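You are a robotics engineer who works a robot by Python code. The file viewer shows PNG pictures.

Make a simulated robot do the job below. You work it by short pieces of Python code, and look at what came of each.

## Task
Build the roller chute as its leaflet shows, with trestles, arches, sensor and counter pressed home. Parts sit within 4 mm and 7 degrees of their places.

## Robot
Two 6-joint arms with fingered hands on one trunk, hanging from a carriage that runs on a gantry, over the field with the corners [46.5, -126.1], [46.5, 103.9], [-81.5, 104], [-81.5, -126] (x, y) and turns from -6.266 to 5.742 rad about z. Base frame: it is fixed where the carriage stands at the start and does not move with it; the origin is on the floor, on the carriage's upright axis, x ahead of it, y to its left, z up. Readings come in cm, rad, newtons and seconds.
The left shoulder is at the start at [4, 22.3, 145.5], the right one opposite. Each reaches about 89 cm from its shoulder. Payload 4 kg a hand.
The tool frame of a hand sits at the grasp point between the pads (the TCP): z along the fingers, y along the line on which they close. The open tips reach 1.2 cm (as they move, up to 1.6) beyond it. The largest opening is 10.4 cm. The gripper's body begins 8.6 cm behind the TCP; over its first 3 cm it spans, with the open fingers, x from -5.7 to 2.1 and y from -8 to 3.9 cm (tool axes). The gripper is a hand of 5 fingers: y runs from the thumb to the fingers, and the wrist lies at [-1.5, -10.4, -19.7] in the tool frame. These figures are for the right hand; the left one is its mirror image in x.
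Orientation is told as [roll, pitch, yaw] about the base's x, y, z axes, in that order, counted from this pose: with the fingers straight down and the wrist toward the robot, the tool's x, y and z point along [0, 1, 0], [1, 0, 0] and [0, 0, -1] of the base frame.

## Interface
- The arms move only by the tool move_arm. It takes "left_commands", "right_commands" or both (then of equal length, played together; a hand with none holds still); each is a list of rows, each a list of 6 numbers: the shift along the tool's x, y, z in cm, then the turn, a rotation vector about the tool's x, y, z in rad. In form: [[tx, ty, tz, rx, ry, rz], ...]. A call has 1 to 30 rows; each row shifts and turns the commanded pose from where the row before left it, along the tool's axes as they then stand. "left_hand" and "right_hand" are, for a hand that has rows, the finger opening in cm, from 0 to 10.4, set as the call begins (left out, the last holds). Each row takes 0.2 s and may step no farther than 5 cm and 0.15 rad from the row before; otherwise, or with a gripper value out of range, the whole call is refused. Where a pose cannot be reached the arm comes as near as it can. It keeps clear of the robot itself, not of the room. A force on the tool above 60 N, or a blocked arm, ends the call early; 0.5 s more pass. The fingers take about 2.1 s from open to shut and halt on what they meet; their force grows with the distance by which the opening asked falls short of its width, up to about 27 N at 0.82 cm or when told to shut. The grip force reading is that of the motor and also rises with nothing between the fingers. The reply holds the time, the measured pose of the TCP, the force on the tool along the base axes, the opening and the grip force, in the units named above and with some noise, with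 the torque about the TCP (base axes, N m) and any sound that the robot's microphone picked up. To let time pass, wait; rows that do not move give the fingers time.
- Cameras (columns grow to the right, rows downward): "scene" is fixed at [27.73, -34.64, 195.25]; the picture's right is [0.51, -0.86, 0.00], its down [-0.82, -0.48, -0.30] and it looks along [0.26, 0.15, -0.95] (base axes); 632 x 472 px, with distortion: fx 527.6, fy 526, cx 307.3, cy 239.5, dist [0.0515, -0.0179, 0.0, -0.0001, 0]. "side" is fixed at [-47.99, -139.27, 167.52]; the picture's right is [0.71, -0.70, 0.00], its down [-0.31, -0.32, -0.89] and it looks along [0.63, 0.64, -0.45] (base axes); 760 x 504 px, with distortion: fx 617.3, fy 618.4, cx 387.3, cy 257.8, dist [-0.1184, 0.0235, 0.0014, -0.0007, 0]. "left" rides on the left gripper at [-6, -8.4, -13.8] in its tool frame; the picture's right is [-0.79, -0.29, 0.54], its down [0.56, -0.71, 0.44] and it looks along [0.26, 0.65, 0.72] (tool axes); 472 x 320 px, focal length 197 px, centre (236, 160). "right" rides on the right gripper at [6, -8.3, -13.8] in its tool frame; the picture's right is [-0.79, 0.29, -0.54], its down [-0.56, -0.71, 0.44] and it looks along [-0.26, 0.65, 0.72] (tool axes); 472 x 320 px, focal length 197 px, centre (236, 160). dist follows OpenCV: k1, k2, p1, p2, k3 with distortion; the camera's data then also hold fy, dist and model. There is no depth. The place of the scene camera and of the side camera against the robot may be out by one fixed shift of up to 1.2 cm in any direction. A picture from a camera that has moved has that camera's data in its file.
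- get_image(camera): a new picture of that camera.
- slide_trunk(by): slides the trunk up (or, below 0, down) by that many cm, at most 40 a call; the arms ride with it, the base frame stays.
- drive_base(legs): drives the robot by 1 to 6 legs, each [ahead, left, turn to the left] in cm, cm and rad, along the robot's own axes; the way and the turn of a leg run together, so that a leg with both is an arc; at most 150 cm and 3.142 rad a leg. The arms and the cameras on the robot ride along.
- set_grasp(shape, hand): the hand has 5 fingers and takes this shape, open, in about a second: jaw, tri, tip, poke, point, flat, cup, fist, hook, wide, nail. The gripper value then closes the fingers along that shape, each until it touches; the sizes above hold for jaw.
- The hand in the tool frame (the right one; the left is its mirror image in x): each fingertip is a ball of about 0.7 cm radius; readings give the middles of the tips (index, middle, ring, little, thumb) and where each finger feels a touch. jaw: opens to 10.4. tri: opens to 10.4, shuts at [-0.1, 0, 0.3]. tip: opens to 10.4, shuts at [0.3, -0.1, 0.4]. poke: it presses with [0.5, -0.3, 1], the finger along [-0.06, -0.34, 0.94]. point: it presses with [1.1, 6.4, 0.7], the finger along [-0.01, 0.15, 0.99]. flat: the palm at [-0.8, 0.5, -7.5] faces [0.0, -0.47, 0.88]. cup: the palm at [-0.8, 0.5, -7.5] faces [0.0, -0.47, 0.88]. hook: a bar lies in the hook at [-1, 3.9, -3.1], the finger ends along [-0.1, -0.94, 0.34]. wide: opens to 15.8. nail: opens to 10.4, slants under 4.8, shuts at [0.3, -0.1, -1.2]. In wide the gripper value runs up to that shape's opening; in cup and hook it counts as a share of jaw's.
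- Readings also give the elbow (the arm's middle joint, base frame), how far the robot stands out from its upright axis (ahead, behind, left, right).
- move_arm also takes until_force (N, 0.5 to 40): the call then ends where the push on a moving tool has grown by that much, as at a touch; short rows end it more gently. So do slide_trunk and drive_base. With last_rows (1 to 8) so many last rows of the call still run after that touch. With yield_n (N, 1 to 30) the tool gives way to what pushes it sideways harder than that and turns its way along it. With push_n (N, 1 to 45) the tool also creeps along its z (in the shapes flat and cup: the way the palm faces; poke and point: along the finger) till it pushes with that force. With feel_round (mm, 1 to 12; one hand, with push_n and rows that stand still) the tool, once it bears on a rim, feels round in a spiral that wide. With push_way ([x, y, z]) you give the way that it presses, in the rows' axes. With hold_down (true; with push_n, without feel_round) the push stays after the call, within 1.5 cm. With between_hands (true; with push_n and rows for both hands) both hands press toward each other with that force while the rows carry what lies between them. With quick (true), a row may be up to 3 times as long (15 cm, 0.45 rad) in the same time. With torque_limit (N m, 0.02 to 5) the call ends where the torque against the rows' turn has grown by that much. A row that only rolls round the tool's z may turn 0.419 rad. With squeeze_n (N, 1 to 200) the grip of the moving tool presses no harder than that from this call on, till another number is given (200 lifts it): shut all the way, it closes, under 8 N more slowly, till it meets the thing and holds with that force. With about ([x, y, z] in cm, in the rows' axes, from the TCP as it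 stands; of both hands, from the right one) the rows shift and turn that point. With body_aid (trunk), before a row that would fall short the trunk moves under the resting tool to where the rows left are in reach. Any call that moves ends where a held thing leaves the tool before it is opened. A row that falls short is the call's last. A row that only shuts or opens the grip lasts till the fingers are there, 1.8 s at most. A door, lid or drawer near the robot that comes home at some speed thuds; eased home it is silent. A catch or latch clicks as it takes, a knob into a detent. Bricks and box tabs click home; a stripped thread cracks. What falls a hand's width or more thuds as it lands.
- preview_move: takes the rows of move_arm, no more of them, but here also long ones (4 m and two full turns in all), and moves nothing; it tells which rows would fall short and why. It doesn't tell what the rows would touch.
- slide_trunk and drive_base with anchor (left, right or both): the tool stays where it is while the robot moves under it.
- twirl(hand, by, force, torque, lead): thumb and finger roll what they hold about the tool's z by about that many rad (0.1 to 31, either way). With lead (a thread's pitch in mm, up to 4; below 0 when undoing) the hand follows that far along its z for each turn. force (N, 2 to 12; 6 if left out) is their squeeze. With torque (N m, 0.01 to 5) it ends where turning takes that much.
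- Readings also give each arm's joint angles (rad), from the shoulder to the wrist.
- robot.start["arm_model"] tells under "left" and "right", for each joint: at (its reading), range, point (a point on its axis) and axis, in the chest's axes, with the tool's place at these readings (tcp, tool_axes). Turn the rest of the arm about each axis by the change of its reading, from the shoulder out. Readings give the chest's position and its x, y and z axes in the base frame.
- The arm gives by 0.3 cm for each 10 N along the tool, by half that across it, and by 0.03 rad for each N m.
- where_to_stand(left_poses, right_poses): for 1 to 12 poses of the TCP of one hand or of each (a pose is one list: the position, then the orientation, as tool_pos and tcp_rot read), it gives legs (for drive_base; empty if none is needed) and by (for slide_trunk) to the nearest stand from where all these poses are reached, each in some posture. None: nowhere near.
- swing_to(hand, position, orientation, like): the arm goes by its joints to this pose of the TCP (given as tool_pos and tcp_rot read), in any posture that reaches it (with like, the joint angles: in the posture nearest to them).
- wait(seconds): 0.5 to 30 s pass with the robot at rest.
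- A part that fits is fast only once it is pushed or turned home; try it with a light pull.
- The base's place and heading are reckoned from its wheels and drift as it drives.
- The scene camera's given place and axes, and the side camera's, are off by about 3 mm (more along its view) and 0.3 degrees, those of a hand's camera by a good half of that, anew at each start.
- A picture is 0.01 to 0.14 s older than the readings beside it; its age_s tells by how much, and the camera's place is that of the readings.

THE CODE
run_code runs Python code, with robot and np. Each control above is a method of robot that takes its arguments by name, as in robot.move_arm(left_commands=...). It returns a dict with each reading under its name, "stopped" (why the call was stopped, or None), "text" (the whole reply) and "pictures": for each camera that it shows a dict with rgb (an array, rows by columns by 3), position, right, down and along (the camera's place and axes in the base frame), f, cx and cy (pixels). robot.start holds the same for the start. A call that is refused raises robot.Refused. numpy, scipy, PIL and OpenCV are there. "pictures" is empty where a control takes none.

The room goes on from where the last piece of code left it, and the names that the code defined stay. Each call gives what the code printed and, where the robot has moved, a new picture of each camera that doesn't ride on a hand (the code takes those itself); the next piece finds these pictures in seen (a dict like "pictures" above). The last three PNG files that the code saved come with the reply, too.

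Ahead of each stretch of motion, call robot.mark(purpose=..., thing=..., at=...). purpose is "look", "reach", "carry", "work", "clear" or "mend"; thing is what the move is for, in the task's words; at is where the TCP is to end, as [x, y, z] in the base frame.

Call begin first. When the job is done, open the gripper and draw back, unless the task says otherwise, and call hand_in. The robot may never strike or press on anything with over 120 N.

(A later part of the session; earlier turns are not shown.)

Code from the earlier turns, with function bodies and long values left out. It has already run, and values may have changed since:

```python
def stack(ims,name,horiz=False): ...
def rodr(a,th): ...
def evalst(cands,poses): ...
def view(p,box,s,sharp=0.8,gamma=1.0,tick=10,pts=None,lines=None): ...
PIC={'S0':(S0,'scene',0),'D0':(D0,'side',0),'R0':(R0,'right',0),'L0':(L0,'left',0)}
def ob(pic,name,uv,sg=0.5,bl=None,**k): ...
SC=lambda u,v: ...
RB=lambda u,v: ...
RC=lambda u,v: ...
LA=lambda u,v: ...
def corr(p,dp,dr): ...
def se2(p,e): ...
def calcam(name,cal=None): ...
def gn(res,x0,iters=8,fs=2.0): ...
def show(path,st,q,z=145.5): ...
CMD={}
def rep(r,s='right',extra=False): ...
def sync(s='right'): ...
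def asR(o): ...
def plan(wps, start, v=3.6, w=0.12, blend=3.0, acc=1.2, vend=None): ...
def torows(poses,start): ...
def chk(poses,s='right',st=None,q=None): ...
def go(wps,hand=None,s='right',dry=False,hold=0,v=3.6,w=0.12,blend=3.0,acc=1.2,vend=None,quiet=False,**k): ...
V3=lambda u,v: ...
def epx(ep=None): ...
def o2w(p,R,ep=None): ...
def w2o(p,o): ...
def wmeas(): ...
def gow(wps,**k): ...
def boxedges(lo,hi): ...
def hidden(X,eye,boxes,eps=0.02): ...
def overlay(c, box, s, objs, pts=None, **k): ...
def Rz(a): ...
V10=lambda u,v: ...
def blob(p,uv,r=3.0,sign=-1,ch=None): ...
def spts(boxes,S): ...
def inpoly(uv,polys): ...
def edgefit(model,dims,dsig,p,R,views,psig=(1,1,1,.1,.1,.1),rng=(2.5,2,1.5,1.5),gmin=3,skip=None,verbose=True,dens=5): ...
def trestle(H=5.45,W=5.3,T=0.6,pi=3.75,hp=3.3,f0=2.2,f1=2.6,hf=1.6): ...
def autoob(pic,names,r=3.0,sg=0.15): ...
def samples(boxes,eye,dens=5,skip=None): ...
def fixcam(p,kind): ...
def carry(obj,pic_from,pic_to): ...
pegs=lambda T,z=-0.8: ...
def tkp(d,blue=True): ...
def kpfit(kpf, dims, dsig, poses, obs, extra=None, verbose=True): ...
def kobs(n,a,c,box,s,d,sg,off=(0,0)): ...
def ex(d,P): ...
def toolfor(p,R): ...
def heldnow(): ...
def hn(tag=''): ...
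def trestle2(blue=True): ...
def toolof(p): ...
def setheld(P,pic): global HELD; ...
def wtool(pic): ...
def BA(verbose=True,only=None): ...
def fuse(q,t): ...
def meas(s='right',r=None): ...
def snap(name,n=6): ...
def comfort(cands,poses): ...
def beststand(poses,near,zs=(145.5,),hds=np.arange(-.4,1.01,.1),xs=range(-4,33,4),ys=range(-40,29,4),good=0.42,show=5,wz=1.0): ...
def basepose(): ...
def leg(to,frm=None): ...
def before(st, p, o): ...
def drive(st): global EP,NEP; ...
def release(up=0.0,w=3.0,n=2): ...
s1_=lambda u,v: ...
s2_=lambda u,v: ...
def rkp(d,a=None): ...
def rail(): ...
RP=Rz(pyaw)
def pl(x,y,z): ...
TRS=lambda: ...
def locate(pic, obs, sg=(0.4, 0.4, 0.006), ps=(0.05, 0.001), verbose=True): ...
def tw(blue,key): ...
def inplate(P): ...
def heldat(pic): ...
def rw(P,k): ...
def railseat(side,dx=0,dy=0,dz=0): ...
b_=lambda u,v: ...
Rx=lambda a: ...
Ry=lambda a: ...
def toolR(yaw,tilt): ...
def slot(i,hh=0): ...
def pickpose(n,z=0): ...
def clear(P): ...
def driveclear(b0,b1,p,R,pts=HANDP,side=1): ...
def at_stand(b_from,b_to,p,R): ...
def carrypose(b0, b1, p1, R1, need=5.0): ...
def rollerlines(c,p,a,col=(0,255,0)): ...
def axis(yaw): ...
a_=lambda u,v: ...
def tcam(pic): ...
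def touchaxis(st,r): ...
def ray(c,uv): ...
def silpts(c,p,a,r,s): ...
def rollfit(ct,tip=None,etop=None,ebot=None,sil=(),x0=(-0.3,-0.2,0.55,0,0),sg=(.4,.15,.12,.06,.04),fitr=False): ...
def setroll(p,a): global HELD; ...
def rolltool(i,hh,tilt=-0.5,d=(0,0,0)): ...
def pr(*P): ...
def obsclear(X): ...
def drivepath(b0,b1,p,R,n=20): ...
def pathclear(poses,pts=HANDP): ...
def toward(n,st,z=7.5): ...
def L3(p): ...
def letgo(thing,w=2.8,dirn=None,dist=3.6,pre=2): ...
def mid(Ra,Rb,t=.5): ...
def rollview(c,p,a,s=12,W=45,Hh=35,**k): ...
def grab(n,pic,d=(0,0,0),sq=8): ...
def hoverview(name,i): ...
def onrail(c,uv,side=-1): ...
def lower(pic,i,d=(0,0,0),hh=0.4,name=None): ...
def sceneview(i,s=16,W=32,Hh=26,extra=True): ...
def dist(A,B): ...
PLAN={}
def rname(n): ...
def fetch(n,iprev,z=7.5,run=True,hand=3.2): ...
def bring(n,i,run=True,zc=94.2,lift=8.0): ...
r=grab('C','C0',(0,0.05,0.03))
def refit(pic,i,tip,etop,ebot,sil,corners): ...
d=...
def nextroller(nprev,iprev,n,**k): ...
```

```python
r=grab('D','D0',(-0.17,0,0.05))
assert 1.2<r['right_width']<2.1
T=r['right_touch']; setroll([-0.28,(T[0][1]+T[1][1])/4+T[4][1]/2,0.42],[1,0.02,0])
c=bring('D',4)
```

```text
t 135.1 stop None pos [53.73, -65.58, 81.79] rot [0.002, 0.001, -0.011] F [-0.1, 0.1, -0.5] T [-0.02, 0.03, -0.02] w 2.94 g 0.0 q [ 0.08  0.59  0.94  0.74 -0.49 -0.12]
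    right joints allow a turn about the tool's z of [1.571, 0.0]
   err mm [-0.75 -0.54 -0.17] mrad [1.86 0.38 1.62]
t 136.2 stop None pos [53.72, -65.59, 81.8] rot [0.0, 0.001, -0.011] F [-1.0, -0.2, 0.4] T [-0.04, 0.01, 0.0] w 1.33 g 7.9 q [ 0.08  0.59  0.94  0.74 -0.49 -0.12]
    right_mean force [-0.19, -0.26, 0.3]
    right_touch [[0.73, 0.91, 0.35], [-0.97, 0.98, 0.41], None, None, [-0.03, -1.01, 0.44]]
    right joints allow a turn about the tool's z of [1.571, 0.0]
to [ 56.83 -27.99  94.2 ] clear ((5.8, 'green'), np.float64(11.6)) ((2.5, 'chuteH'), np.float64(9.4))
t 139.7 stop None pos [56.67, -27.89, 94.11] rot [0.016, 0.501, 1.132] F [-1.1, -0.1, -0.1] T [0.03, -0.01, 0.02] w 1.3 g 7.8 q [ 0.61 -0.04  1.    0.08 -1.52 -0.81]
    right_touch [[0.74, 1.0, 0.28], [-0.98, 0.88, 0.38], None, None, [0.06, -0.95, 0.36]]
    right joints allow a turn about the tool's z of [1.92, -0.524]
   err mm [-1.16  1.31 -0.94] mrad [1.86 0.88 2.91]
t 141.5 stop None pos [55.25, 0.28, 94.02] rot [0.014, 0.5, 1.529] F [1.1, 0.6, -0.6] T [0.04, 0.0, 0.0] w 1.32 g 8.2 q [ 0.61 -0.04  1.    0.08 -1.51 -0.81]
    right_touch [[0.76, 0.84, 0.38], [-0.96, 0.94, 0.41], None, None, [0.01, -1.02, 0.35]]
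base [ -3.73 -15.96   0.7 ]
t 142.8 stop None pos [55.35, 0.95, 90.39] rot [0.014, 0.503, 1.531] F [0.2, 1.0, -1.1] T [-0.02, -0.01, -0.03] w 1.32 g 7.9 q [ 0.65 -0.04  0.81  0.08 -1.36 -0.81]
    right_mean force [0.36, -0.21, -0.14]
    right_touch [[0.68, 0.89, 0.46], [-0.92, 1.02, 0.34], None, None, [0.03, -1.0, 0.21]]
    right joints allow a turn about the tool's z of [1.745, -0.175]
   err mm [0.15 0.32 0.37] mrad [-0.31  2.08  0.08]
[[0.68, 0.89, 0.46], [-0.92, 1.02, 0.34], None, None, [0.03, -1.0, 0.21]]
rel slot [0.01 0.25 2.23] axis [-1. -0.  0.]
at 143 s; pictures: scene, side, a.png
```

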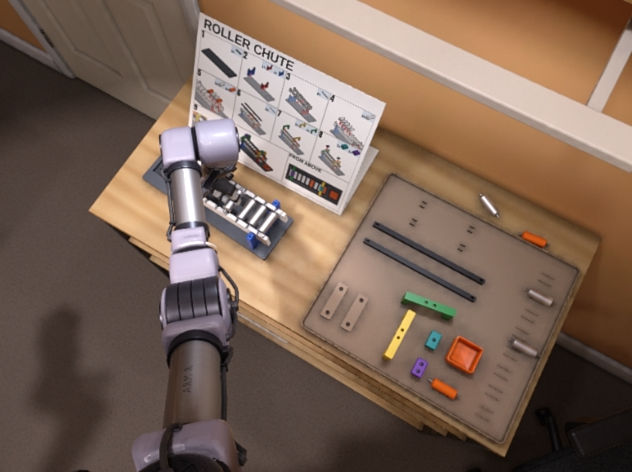

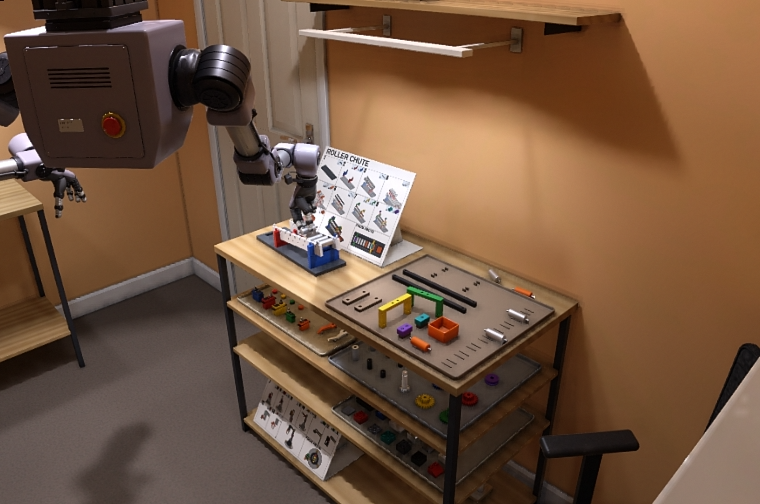

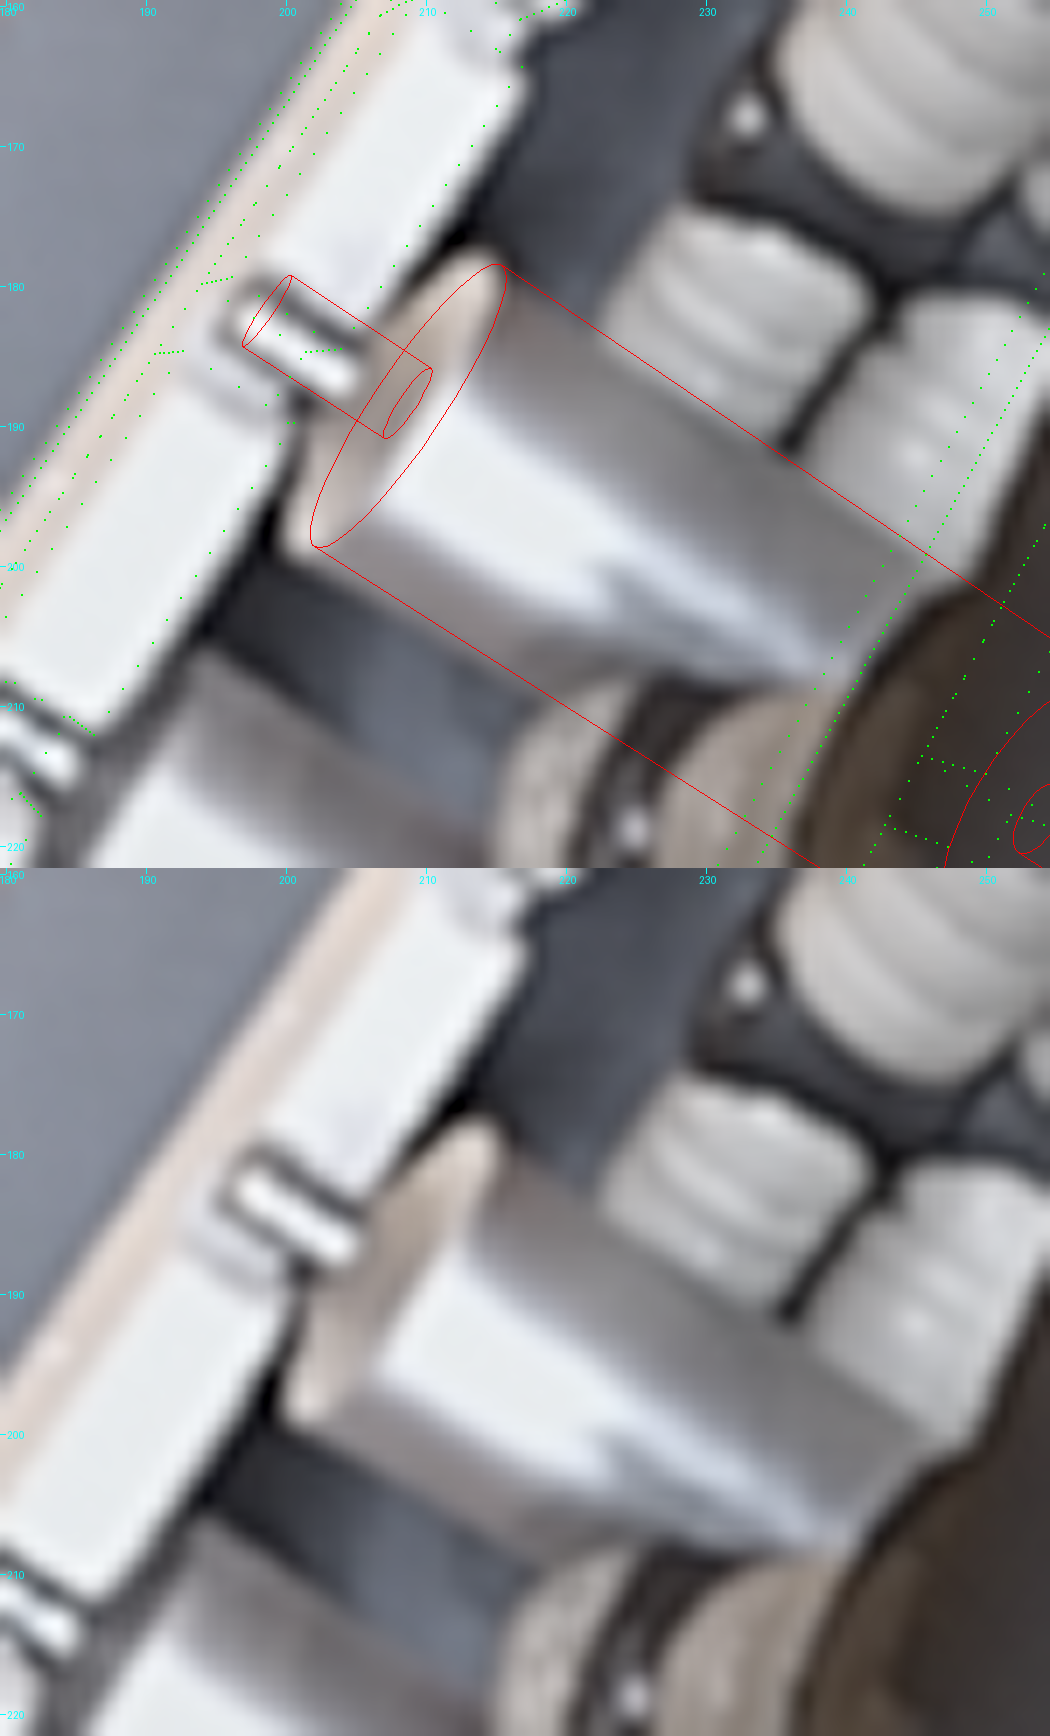

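```python
d=refit('D2',4,(196.3,181.7),(215,178),(200.3,199),[(222,183),(236,192),(248,200),(204,200),(216,208)],[(217.3,165.3),(200.5,190.5),(192,186.5),(186.5,212)])
c=lower('D2',4,d+[-0.03,-0.07,0]); sceneview(4,s=10)
view(c,(180,160,255,222),10,gamma=0.8).save('a.png')
```

```text
centre [-0.14 -0.03  0.38] axis [ 1.   -0.01 -0.  ] r 1.0 pl 3.52 res [ 0.9 -0.1 -1.4 -0.1  0.5 -0.6  0.4  0.4 -0.1 -0.6  0.6]
corners [[0.52, 4.88, -0.33], [0.46, 3.88, -0.34], [-0.38, 3.84, -0.45], [0.45, 3.1, 0.29]] d [ 0.05 -0.02] [0.03 0.06]
rel slot [-0.13  0.27  2.26] axis [-1.   -0.03  0.02]
t 144.3 stop None pos [55.6, 0.52, 88.45] rot [-0.008, 0.504, 1.498] F [-0.4, 1.6, 1.8] T [-0.01, 0.0, -0.03] w 1.44 g 7.7 q [ 0.66 -0.04  0.73  0.07 -1.28 -0.79]
    right_touch [[0.67, 1.0, 0.42], [-0.99, 0.97, 0.28], None, None, [0.08, -1.19, 0.53]]
    right joints allow a turn about the tool's z of [1.571, -0.175]
   err mm [ 1.2  -0.33 -0.5 ] mrad [-3.22 -3.3   2.9 ]
rel slot [ 0.14 -0.08  0.34] axis [-1. -0. -0.]
at 144 s; pictures: scene, side, c.png, b.png, a.png
```

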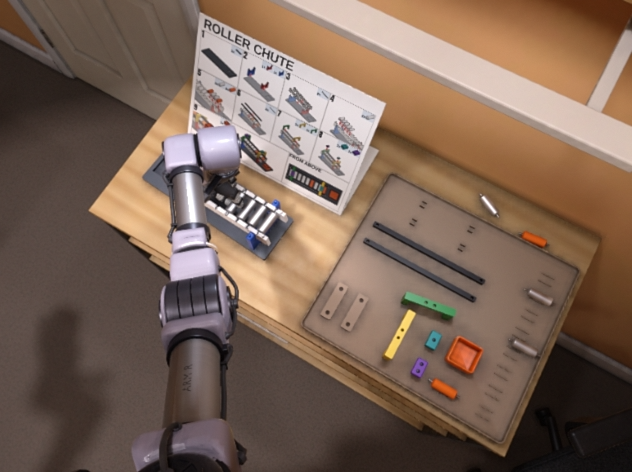

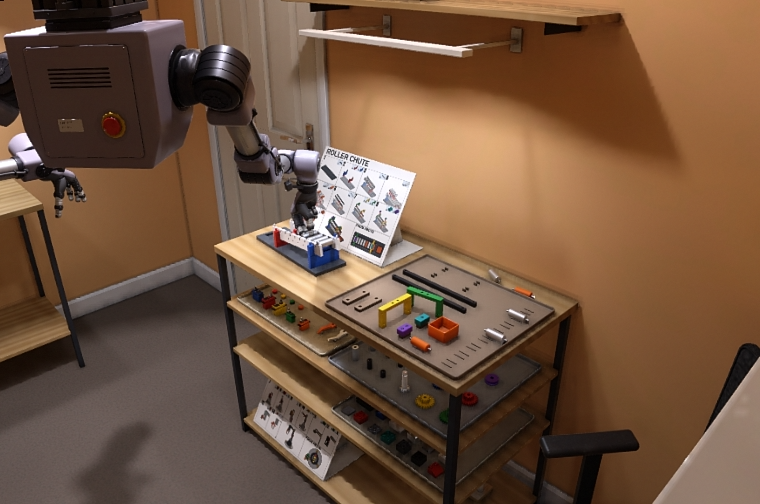

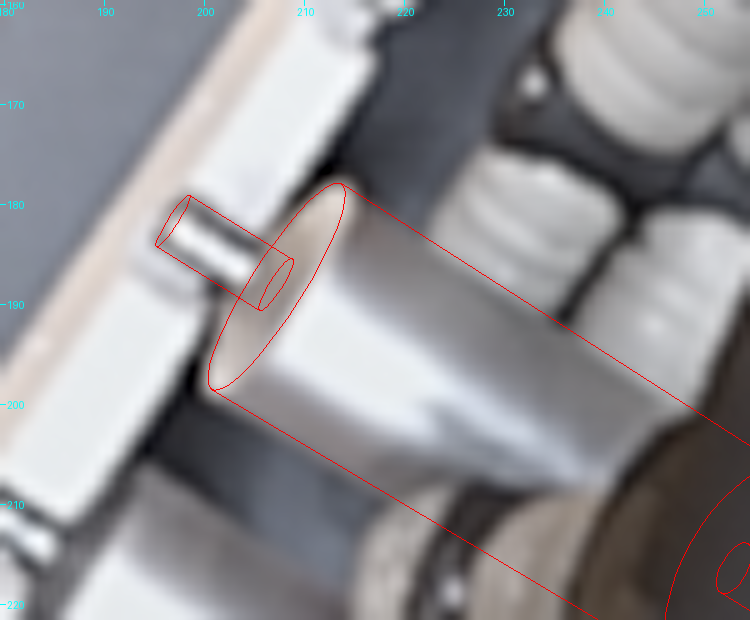

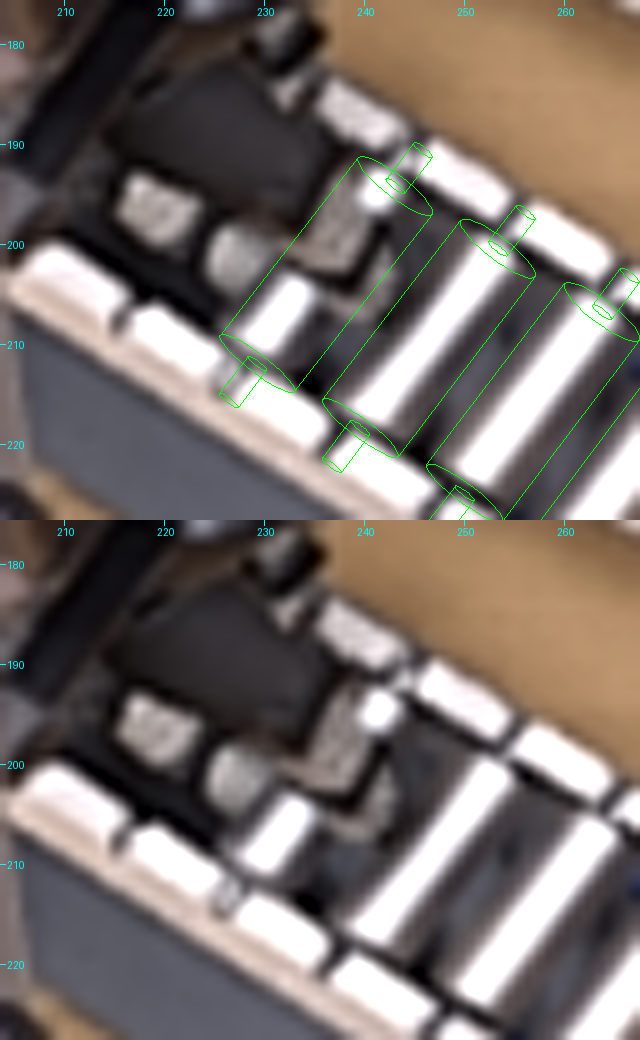

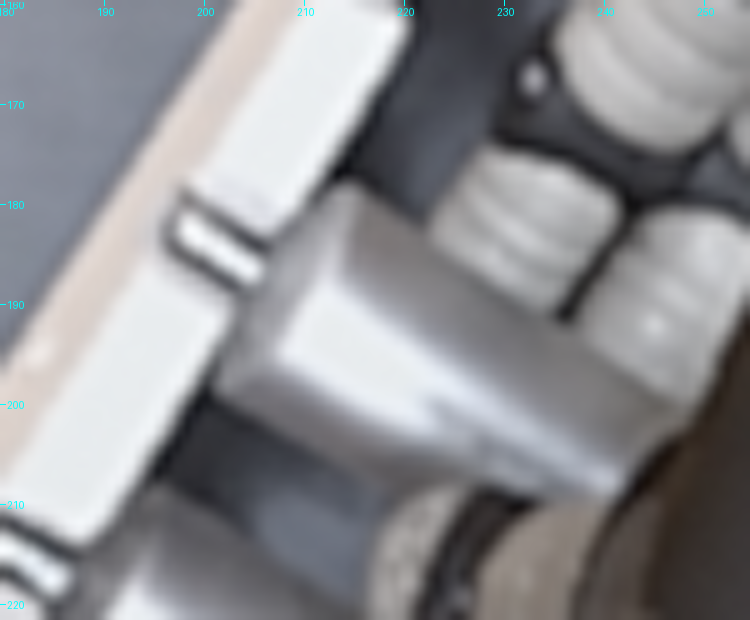

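```python
def letgo(thing,w=2.55,dirn=None,dist=3.6,pre=1):
    p0,R0_=CMD['right']
    d=(-R0_[:,2]+[0,0,0.6]) if dirn is None else np.array(dirn,float); d=d/np.linalg.norm(d); up=p0+d*dist
    robot.mark(purpose='clear',thing=thing,at=L3(up))
    p1=p0+R0_@np.array([0,0.08,-0.22])
    poses=[(p0,R0_)]*pre+[(p1,R0_)]+plan([(up,R0_)],(p1,R0_),v=2.0,acc=0.7,vend=1.2)
    r=robot.move_arm(right_commands=torows(poses,CMD['right']),right_hand=w); rep(r)
    if r['stopped']: sync()
    else: CMD['right']=poses[-1]
    return r
nextroller('D',4,'E')
```

```text
t 146.9 stop None pos [55.61, 1.6, 92.04] rot [-0.008, 0.504, 1.498] F [0.4, 0.2, -0.5] T [0.0, 0.0, 0.0] w 2.42 g 0.1 q [ 0.65 -0.06  0.86  0.05 -1.4  -0.78]
    right joints allow a turn about the tool's z of [1.745, -0.349]
to [ 70.5  -35.75  89.2 ] clear ((2.5, 'chuteH'), np.float64(6.1)) ((6.3, 'green'), np.float64(12.7))
t 150.2 stop None pos [70.55, -35.85, 89.26] rot [0.001, -0.005, 0.404] F [0.0, 0.3, -1.1] T [0.01, -0.02, 0.0] w 3.02 g 0.0 q [ 0.05  0.72  1.13  0.76 -0.64 -0.  ]
    right joints allow a turn about the tool's z of [1.745, -0.698]
   err mm [-0.35 -0.84  0.97] mrad [ 2.72 -5.96 -0.09]
t 152.0 stop None pos [60.79, -67.09, 89.32] rot [-0.002, -0.005, 0.008] F [0.1, -0.1, -0.6] T [0.01, 0.03, 0.01] w 3.02 g 0.1 q [ 0.04  0.72  1.13  0.75 -0.64 -0.  ]
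base [ -0.03 -19.84   0.3 ]
[ 60.7  -67.13  89.31]
at 152 s; pictures: scene, side, a.png, b.png
```

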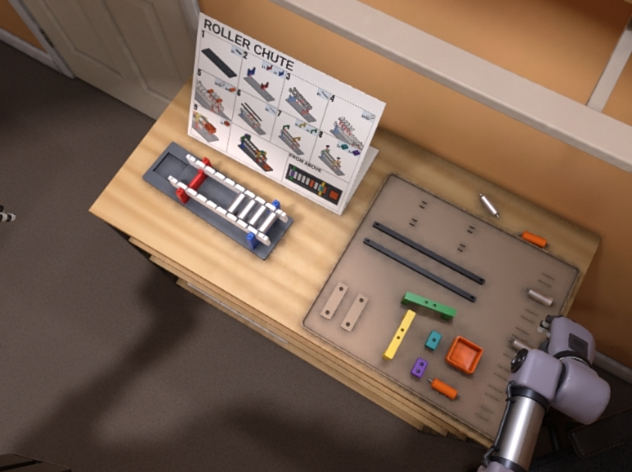

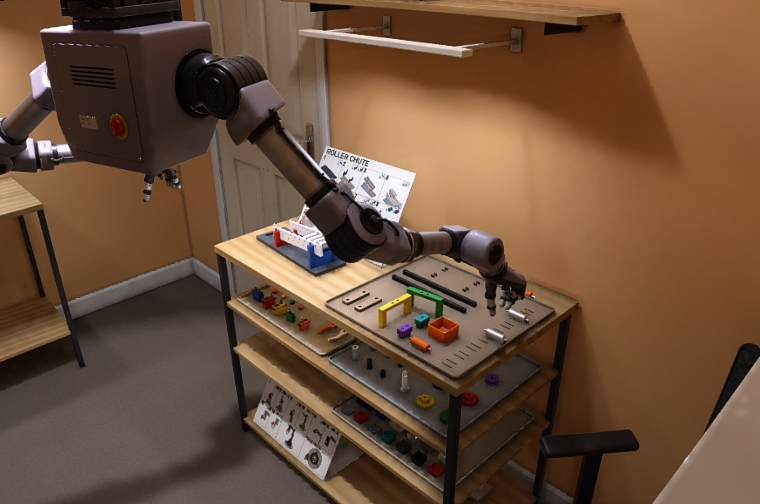

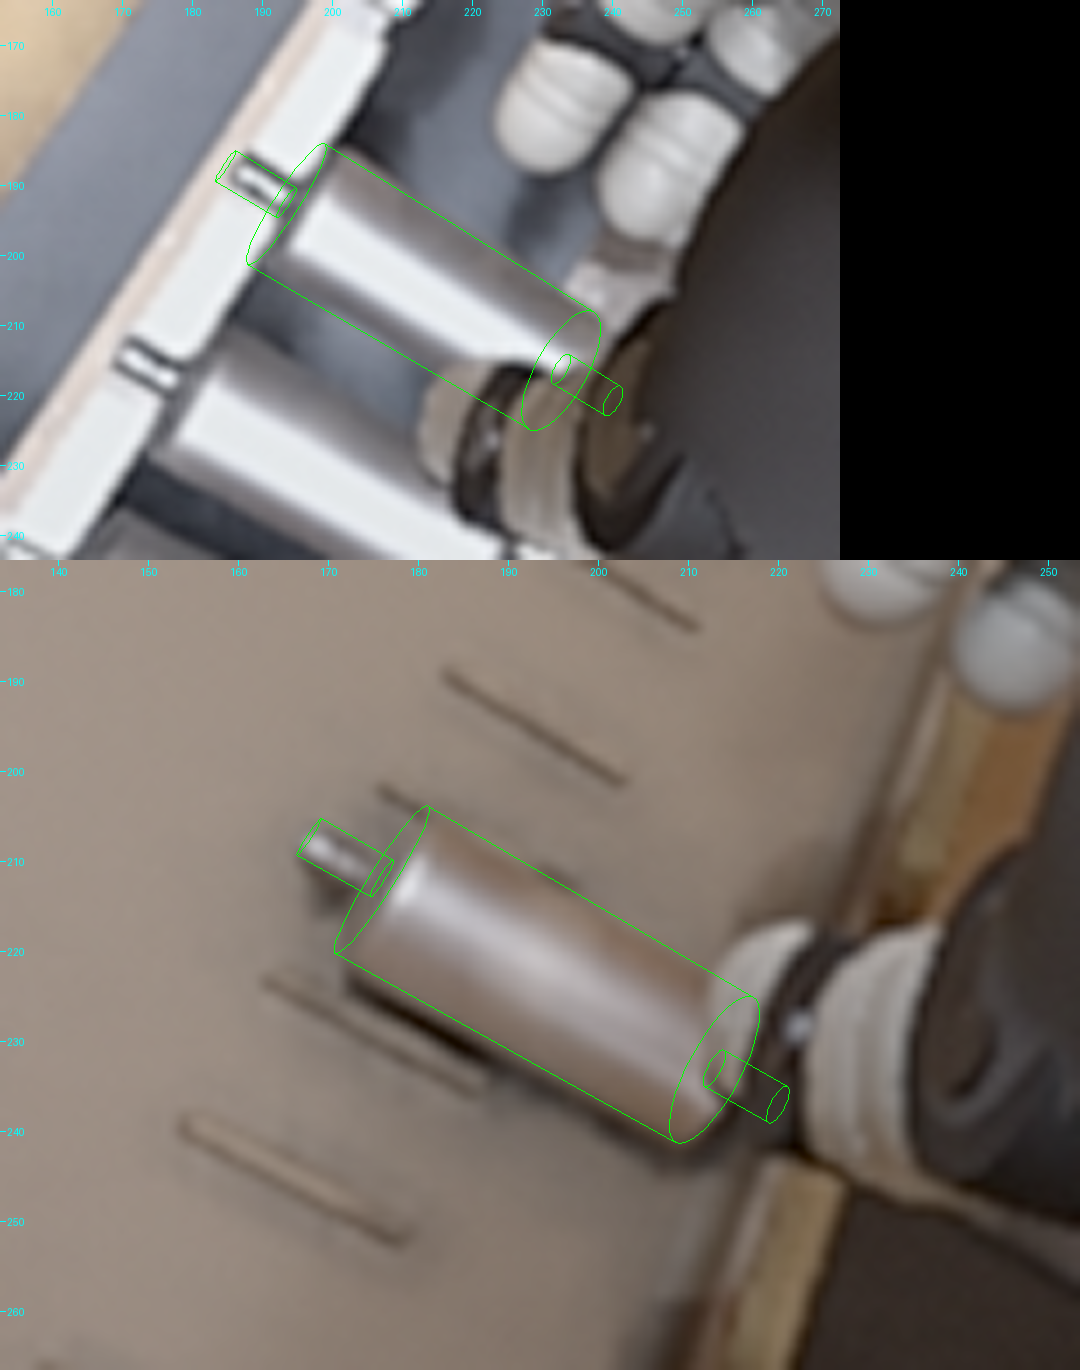

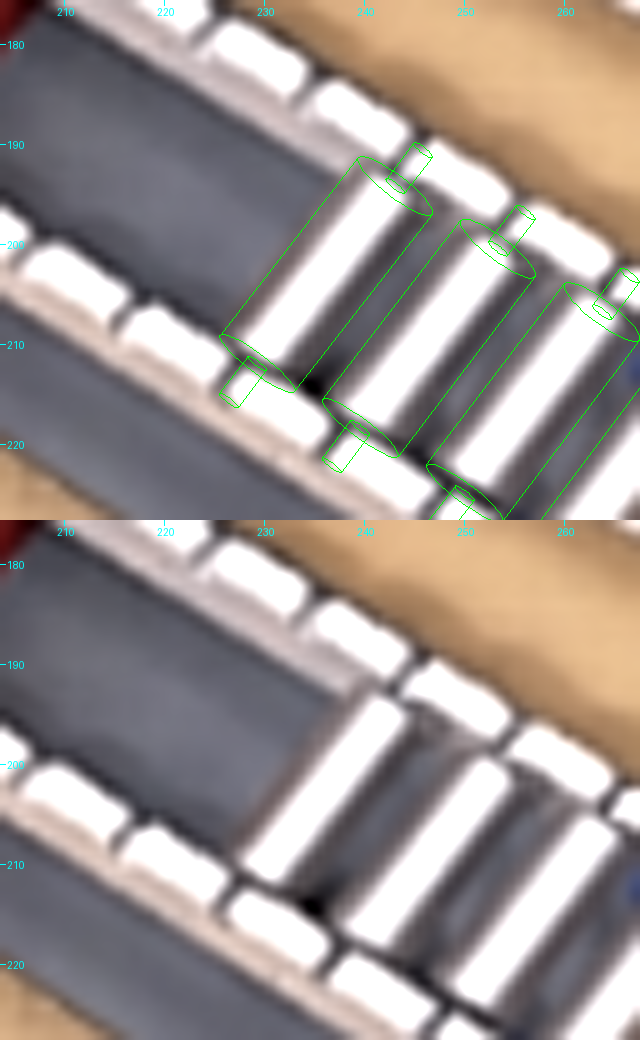

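```python
def grabbring(n,i,d,**k):
    r=grab(n,n+'0',d); assert 1.1<r['right_width']<2.1
    T=r['right_touch']; setroll([-0.25,(T[0][1]+T[1][1])/4+T[4][1]/2,0.48],[1,0.02,0])
    return bring(n,i,**k)
c=grabbring('E',5,(-0.04,-0.05,0.13))
```

```text
t 153.5 stop None pos [60.7, -67.05, 81.89] rot [-0.002, -0.002, 0.008] F [0.2, -0.8, -0.7] T [-0.01, 0.01, -0.02] w 3.02 g 0.0 q [ 0.29  0.6   0.67  0.93 -0.49 -0.42]
    right joints allow a turn about the tool's z of [0.0, 0.0]
   err mm [-0.31  0.15 -0.28] mrad [-1.34  0.52  3.3 ]
t 154.6 stop None pos [60.67, -67.06, 81.87] rot [-0.004, 0.0, 0.008] F [-0.1, -0.4, -0.3] T [-0.01, 0.0, 0.0] w 1.54 g 7.8 q [ 0.29  0.6   0.67  0.92 -0.49 -0.42]
    right_mean force [0.35, 0.19, 0.3]
    right_touch [[0.74, 1.06, 0.48], [-1.04, 0.9, 0.47], None, None, [-0.03, -1.15, 0.41]]
    right joints allow a turn about the tool's z of [0.0, 0.0]
to [ 59.88 -25.98  94.2 ] clear ((5.7, 'green'), np.float64(8.5)) ((2.5, 'chuteH'), np.float64(6.9))
t 158.7 stop None pos [59.94, -26.04, 94.27] rot [0.018, 0.499, 1.036] F [-0.9, 1.0, -1.2] T [-0.01, 0.0, -0.04] w 1.33 g 7.6 q [ 0.59 -0.07  1.03  0.04 -1.52 -0.69]
    right_touch [[0.69, 0.96, 0.6], [-0.97, 0.85, 0.54], None, None, [0.09, -1.06, 0.44]]
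    right joints allow a turn about the tool's z of [1.92, -0.524]
   err mm [0.04 0.17 1.1 ] mrad [3.92 2.32 4.46]
t 160.6 stop None pos [55.52, 3.19, 94.14] rot [0.016, 0.5, 1.529] F [0.7, 0.5, 0.2] T [-0.01, 0.01, -0.02] w 1.39 g 8.6 q [ 0.59 -0.07  1.03  0.04 -1.51 -0.68]
    right_touch [[0.67, 0.9, 0.59], [-0.98, 0.87, 0.53], None, None, [0.04, -0.95, 0.44]]
base [ -0.06 -20.12   0.8 ]
t 161.8 stop None pos [55.45, 3.82, 90.19] rot [0.016, 0.5, 1.529] F [-0.3, -0.6, -0.2] T [-0.02, -0.01, -0.01] w 1.39 g 7.8 q [ 0.63 -0.07  0.83  0.04 -1.35 -0.69]
    right_mean force [0.51, -0.08, -0.67]
    right_touch [[0.69, 0.84, 0.59], [-1.03, 0.83, 0.49], None, None, [0.01, -0.96, 0.4]]
    right joints allow a turn about the tool's z of [1.571, -0.349]
   err mm [-1.2   1.04 -0.16] mrad [1.26 1.7  1.8 ]
[[0.69, 0.84, 0.59], [-1.03, 0.83, 0.49], None, None, [0.01, -0.96, 0.4]]
rel slot [-0.13  0.32  2.17] axis [-1. -0.  0.]
at 162 s; pictures: scene, side, a.png
```

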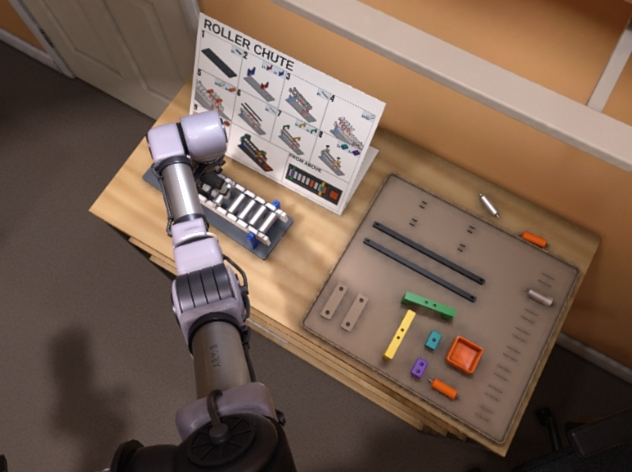

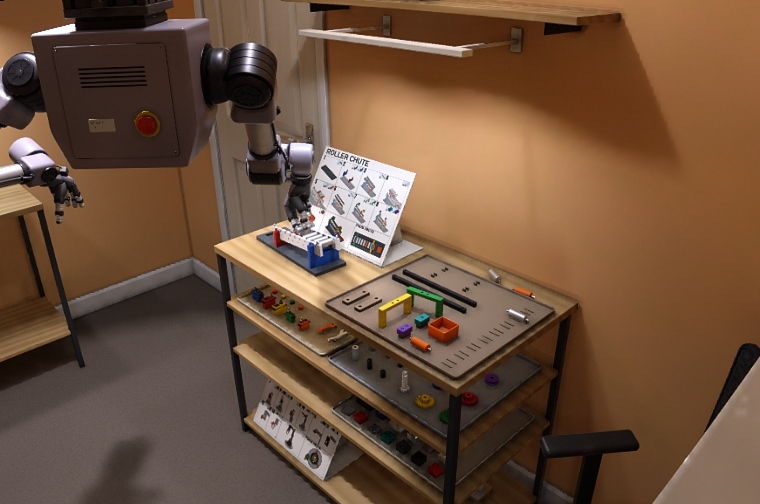

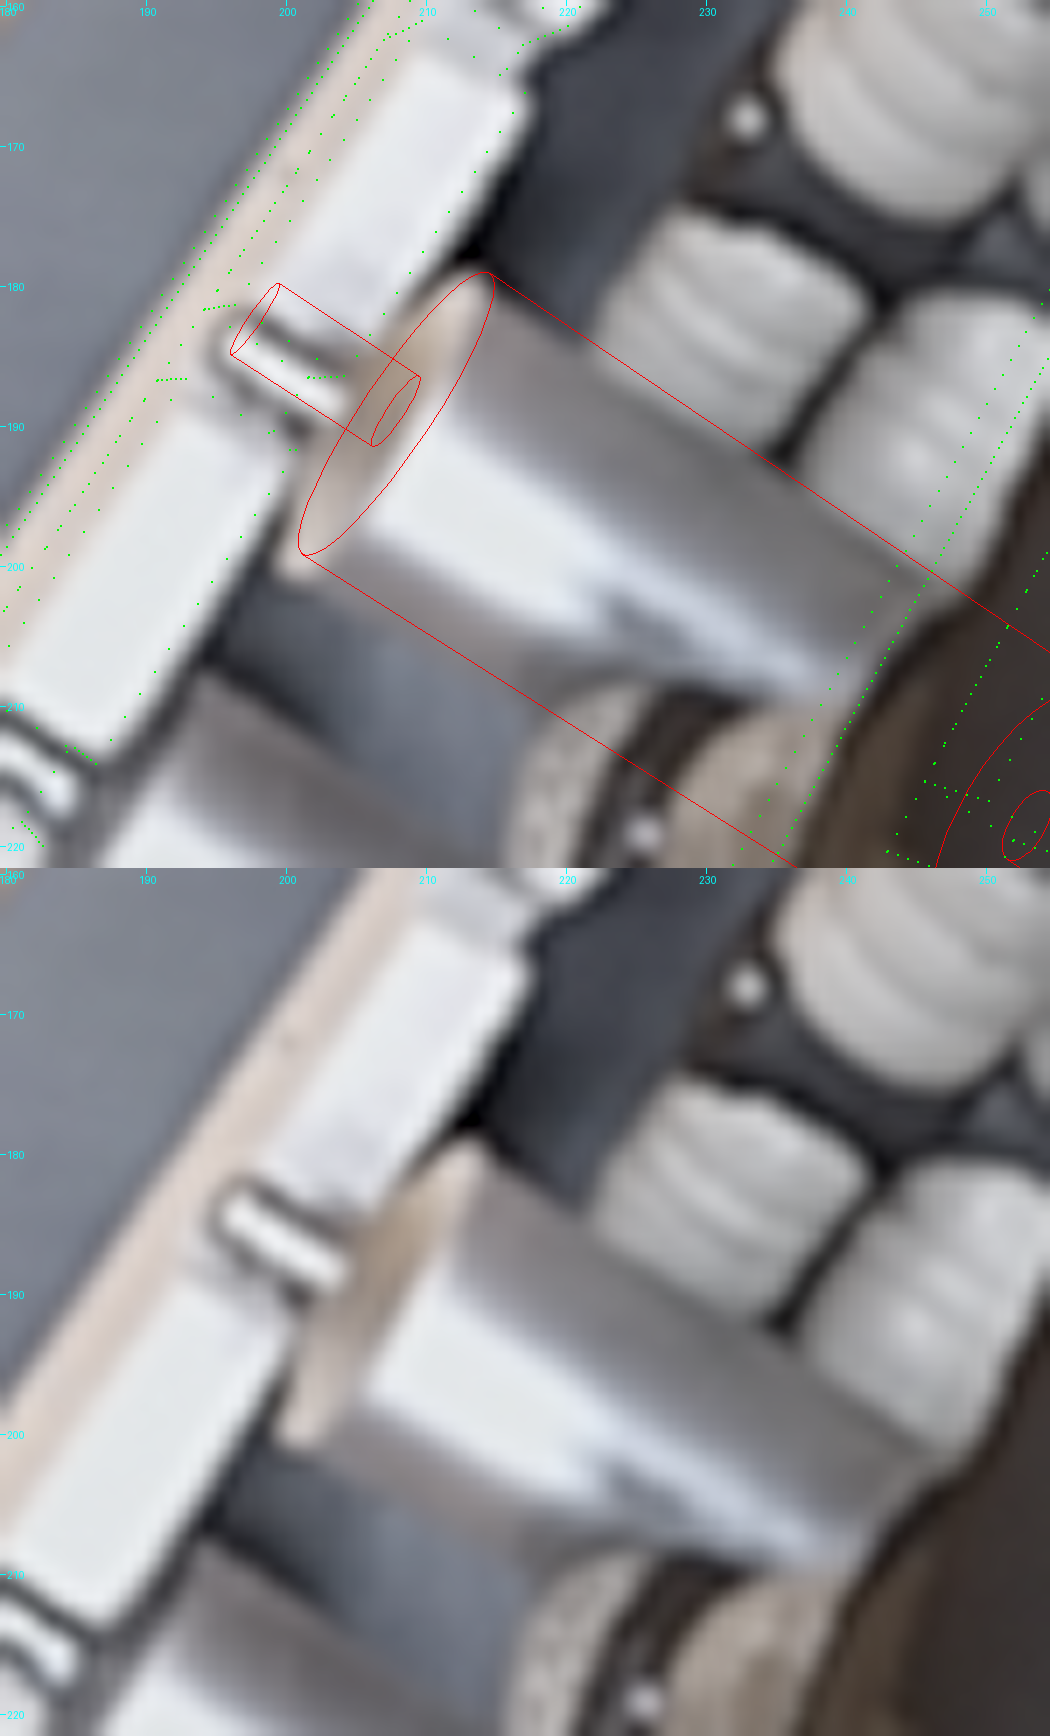

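```python
d=refit('E2',5,(195.3,183.3),(214,179.3),(199.5,200.5),[(221,184),(235,193),(247,201),(204,201.5),(216,208.5)],[(217.6,167),(200.7,192.3),(192,188),(187,214)])
c=lower('E2',5,d+[-0.05,-0.04,0],hh=0.42); sceneview(5,s=10)
view(c,(180,160,255,222),10,gamma=0.8).save('a.png')
```

```text
centre [-0.15 -0.09  0.48] axis [ 1.   -0.02  0.  ] r 1.0 pl 3.52 res [ 1.2 -0.5 -1.3 -0.2  0.6 -0.8  0.3  0.  -0.7 -0.8 -0.8]
corners [[0.51, 5.89, -0.31], [0.46, 4.88, -0.32], [-0.42, 4.85, -0.42], [0.47, 4.11, 0.31]] d [ 0.04 -0.  ] [0.03 0.05]
rel slot [-0.22  0.31  2.17] axis [-1.   -0.04  0.02]
t 163.2 stop None pos [55.75, 3.48, 88.37] rot [-0.009, 0.498, 1.485] F [-0.2, -0.5, -0.1] T [-0.01, 0.02, -0.01] w 1.39 g 7.8 q [ 0.63 -0.07  0.77  0.03 -1.27 -0.66]
    right_touch [[0.65, 0.91, 0.5], [-1.01, 0.87, 0.48], None, None, [-0.06, -0.99, 0.39]]
    right joints allow a turn about the tool's z of [1.571, -0.175]
   err mm [ 1.11 -0.07  0.01] mrad [3.28 1.62 0.24]
rel slot [0.1  0.   0.42] axis [-1. -0.  0.]
at 163 s; pictures: scene, side, c.png, b.png, a.png
```

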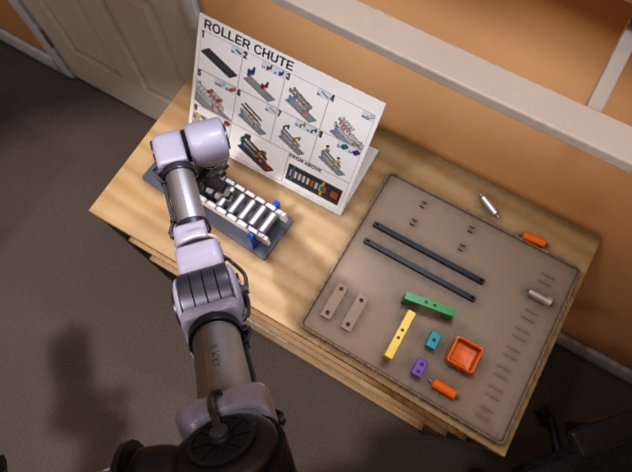

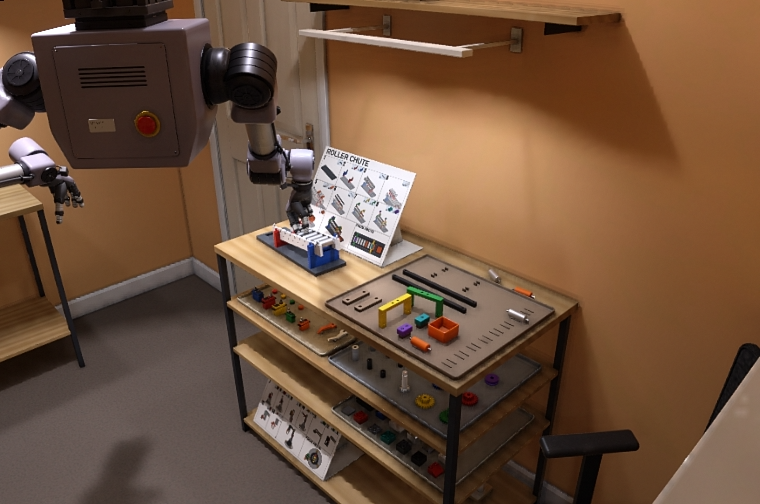

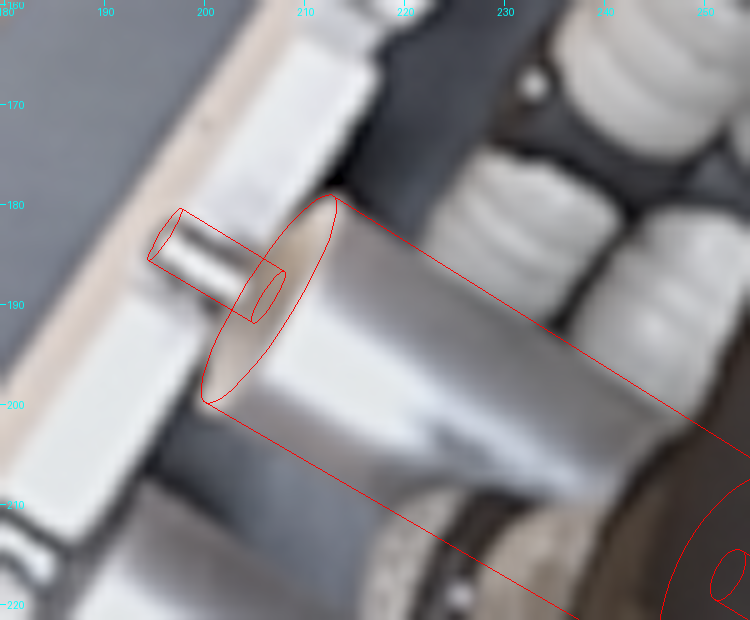

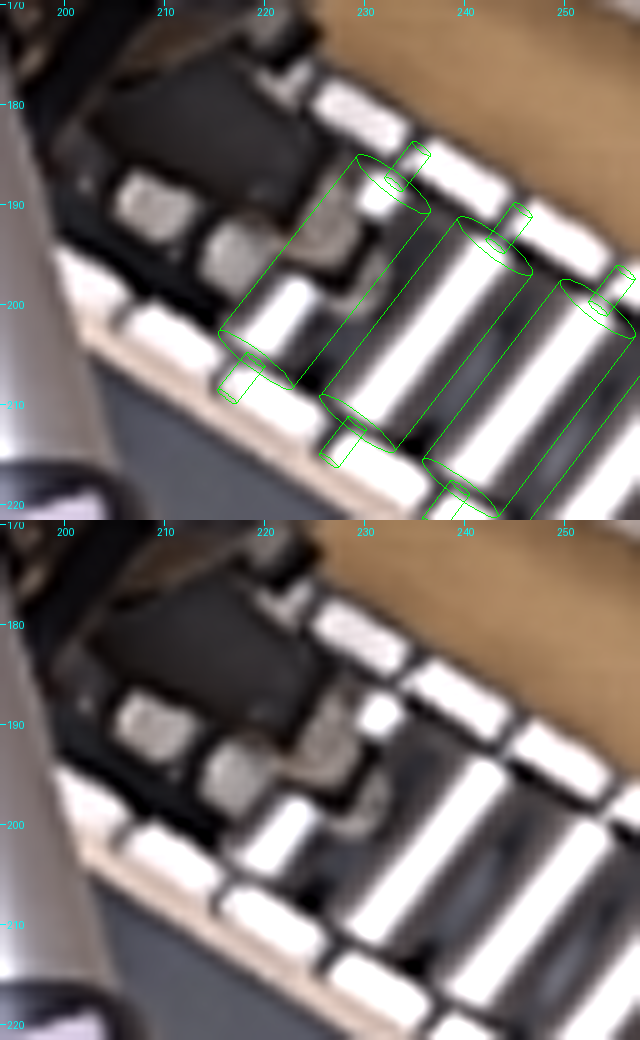

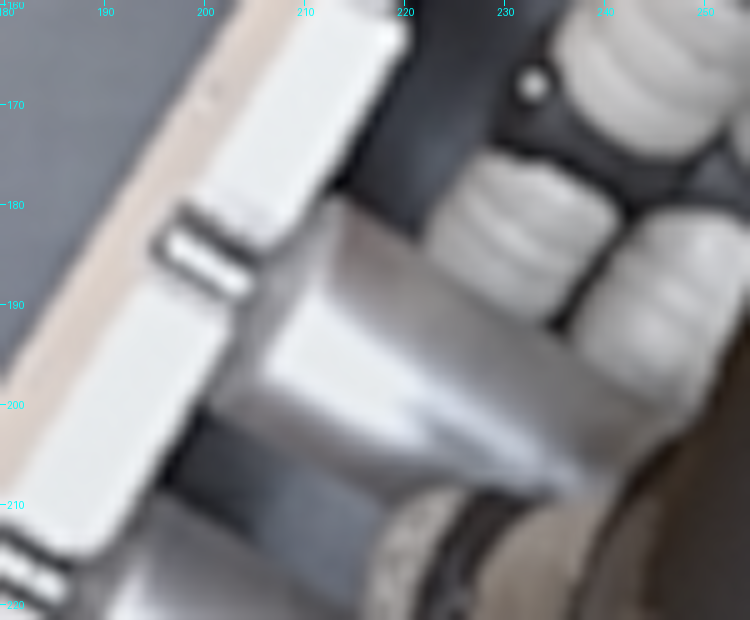

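```python
nextroller('E',5,'O1')
```

```text
t 165.7 stop None pos [55.75, 4.62, 91.64] rot [-0.009, 0.498, 1.485] F [0.8, 0.3, 0.0] T [0.01, -0.03, -0.01] w 2.61 g 0.1 q [ 0.63 -0.09  0.87  0.01 -1.38 -0.64]
    right joints allow a turn about the tool's z of [1.571, -0.349]
to [ 48.58 -35.1   89.2 ] clear ((2.5, 'chuteH'), np.float64(12.5)) ((2.1, 'yellow'), np.float64(22.3))
t 169.0 stop None pos [48.61, -35.2, 89.22] rot [-0.004, 0.003, 0.183] F [0.0, -0.1, 0.3] T [0.0, -0.01, -0.01] w 3.17 g 0.1 q [-0.79  0.53  1.9  -0.29 -0.73  1.26]
    right joints allow a turn about the tool's z of [1.92, -0.873]
   err mm [-0.15 -0.42  0.16] mrad [-3.42  0.33  0.5 ]
t 170.6 stop None pos [44.7, -56.28, 89.25] rot [-0.002, 0.003, -0.013] F [-0.2, 0.5, -0.9] T [0.0, 0.0, 0.03] w 3.17 g 0.1 q [-0.79  0.53  1.9  -0.28 -0.73  1.26]
base [  0.08 -31.96   0.6 ]
[ 44.53 -56.27  89.28]
at 171 s; pictures: scene, side, a.png, b.png
```

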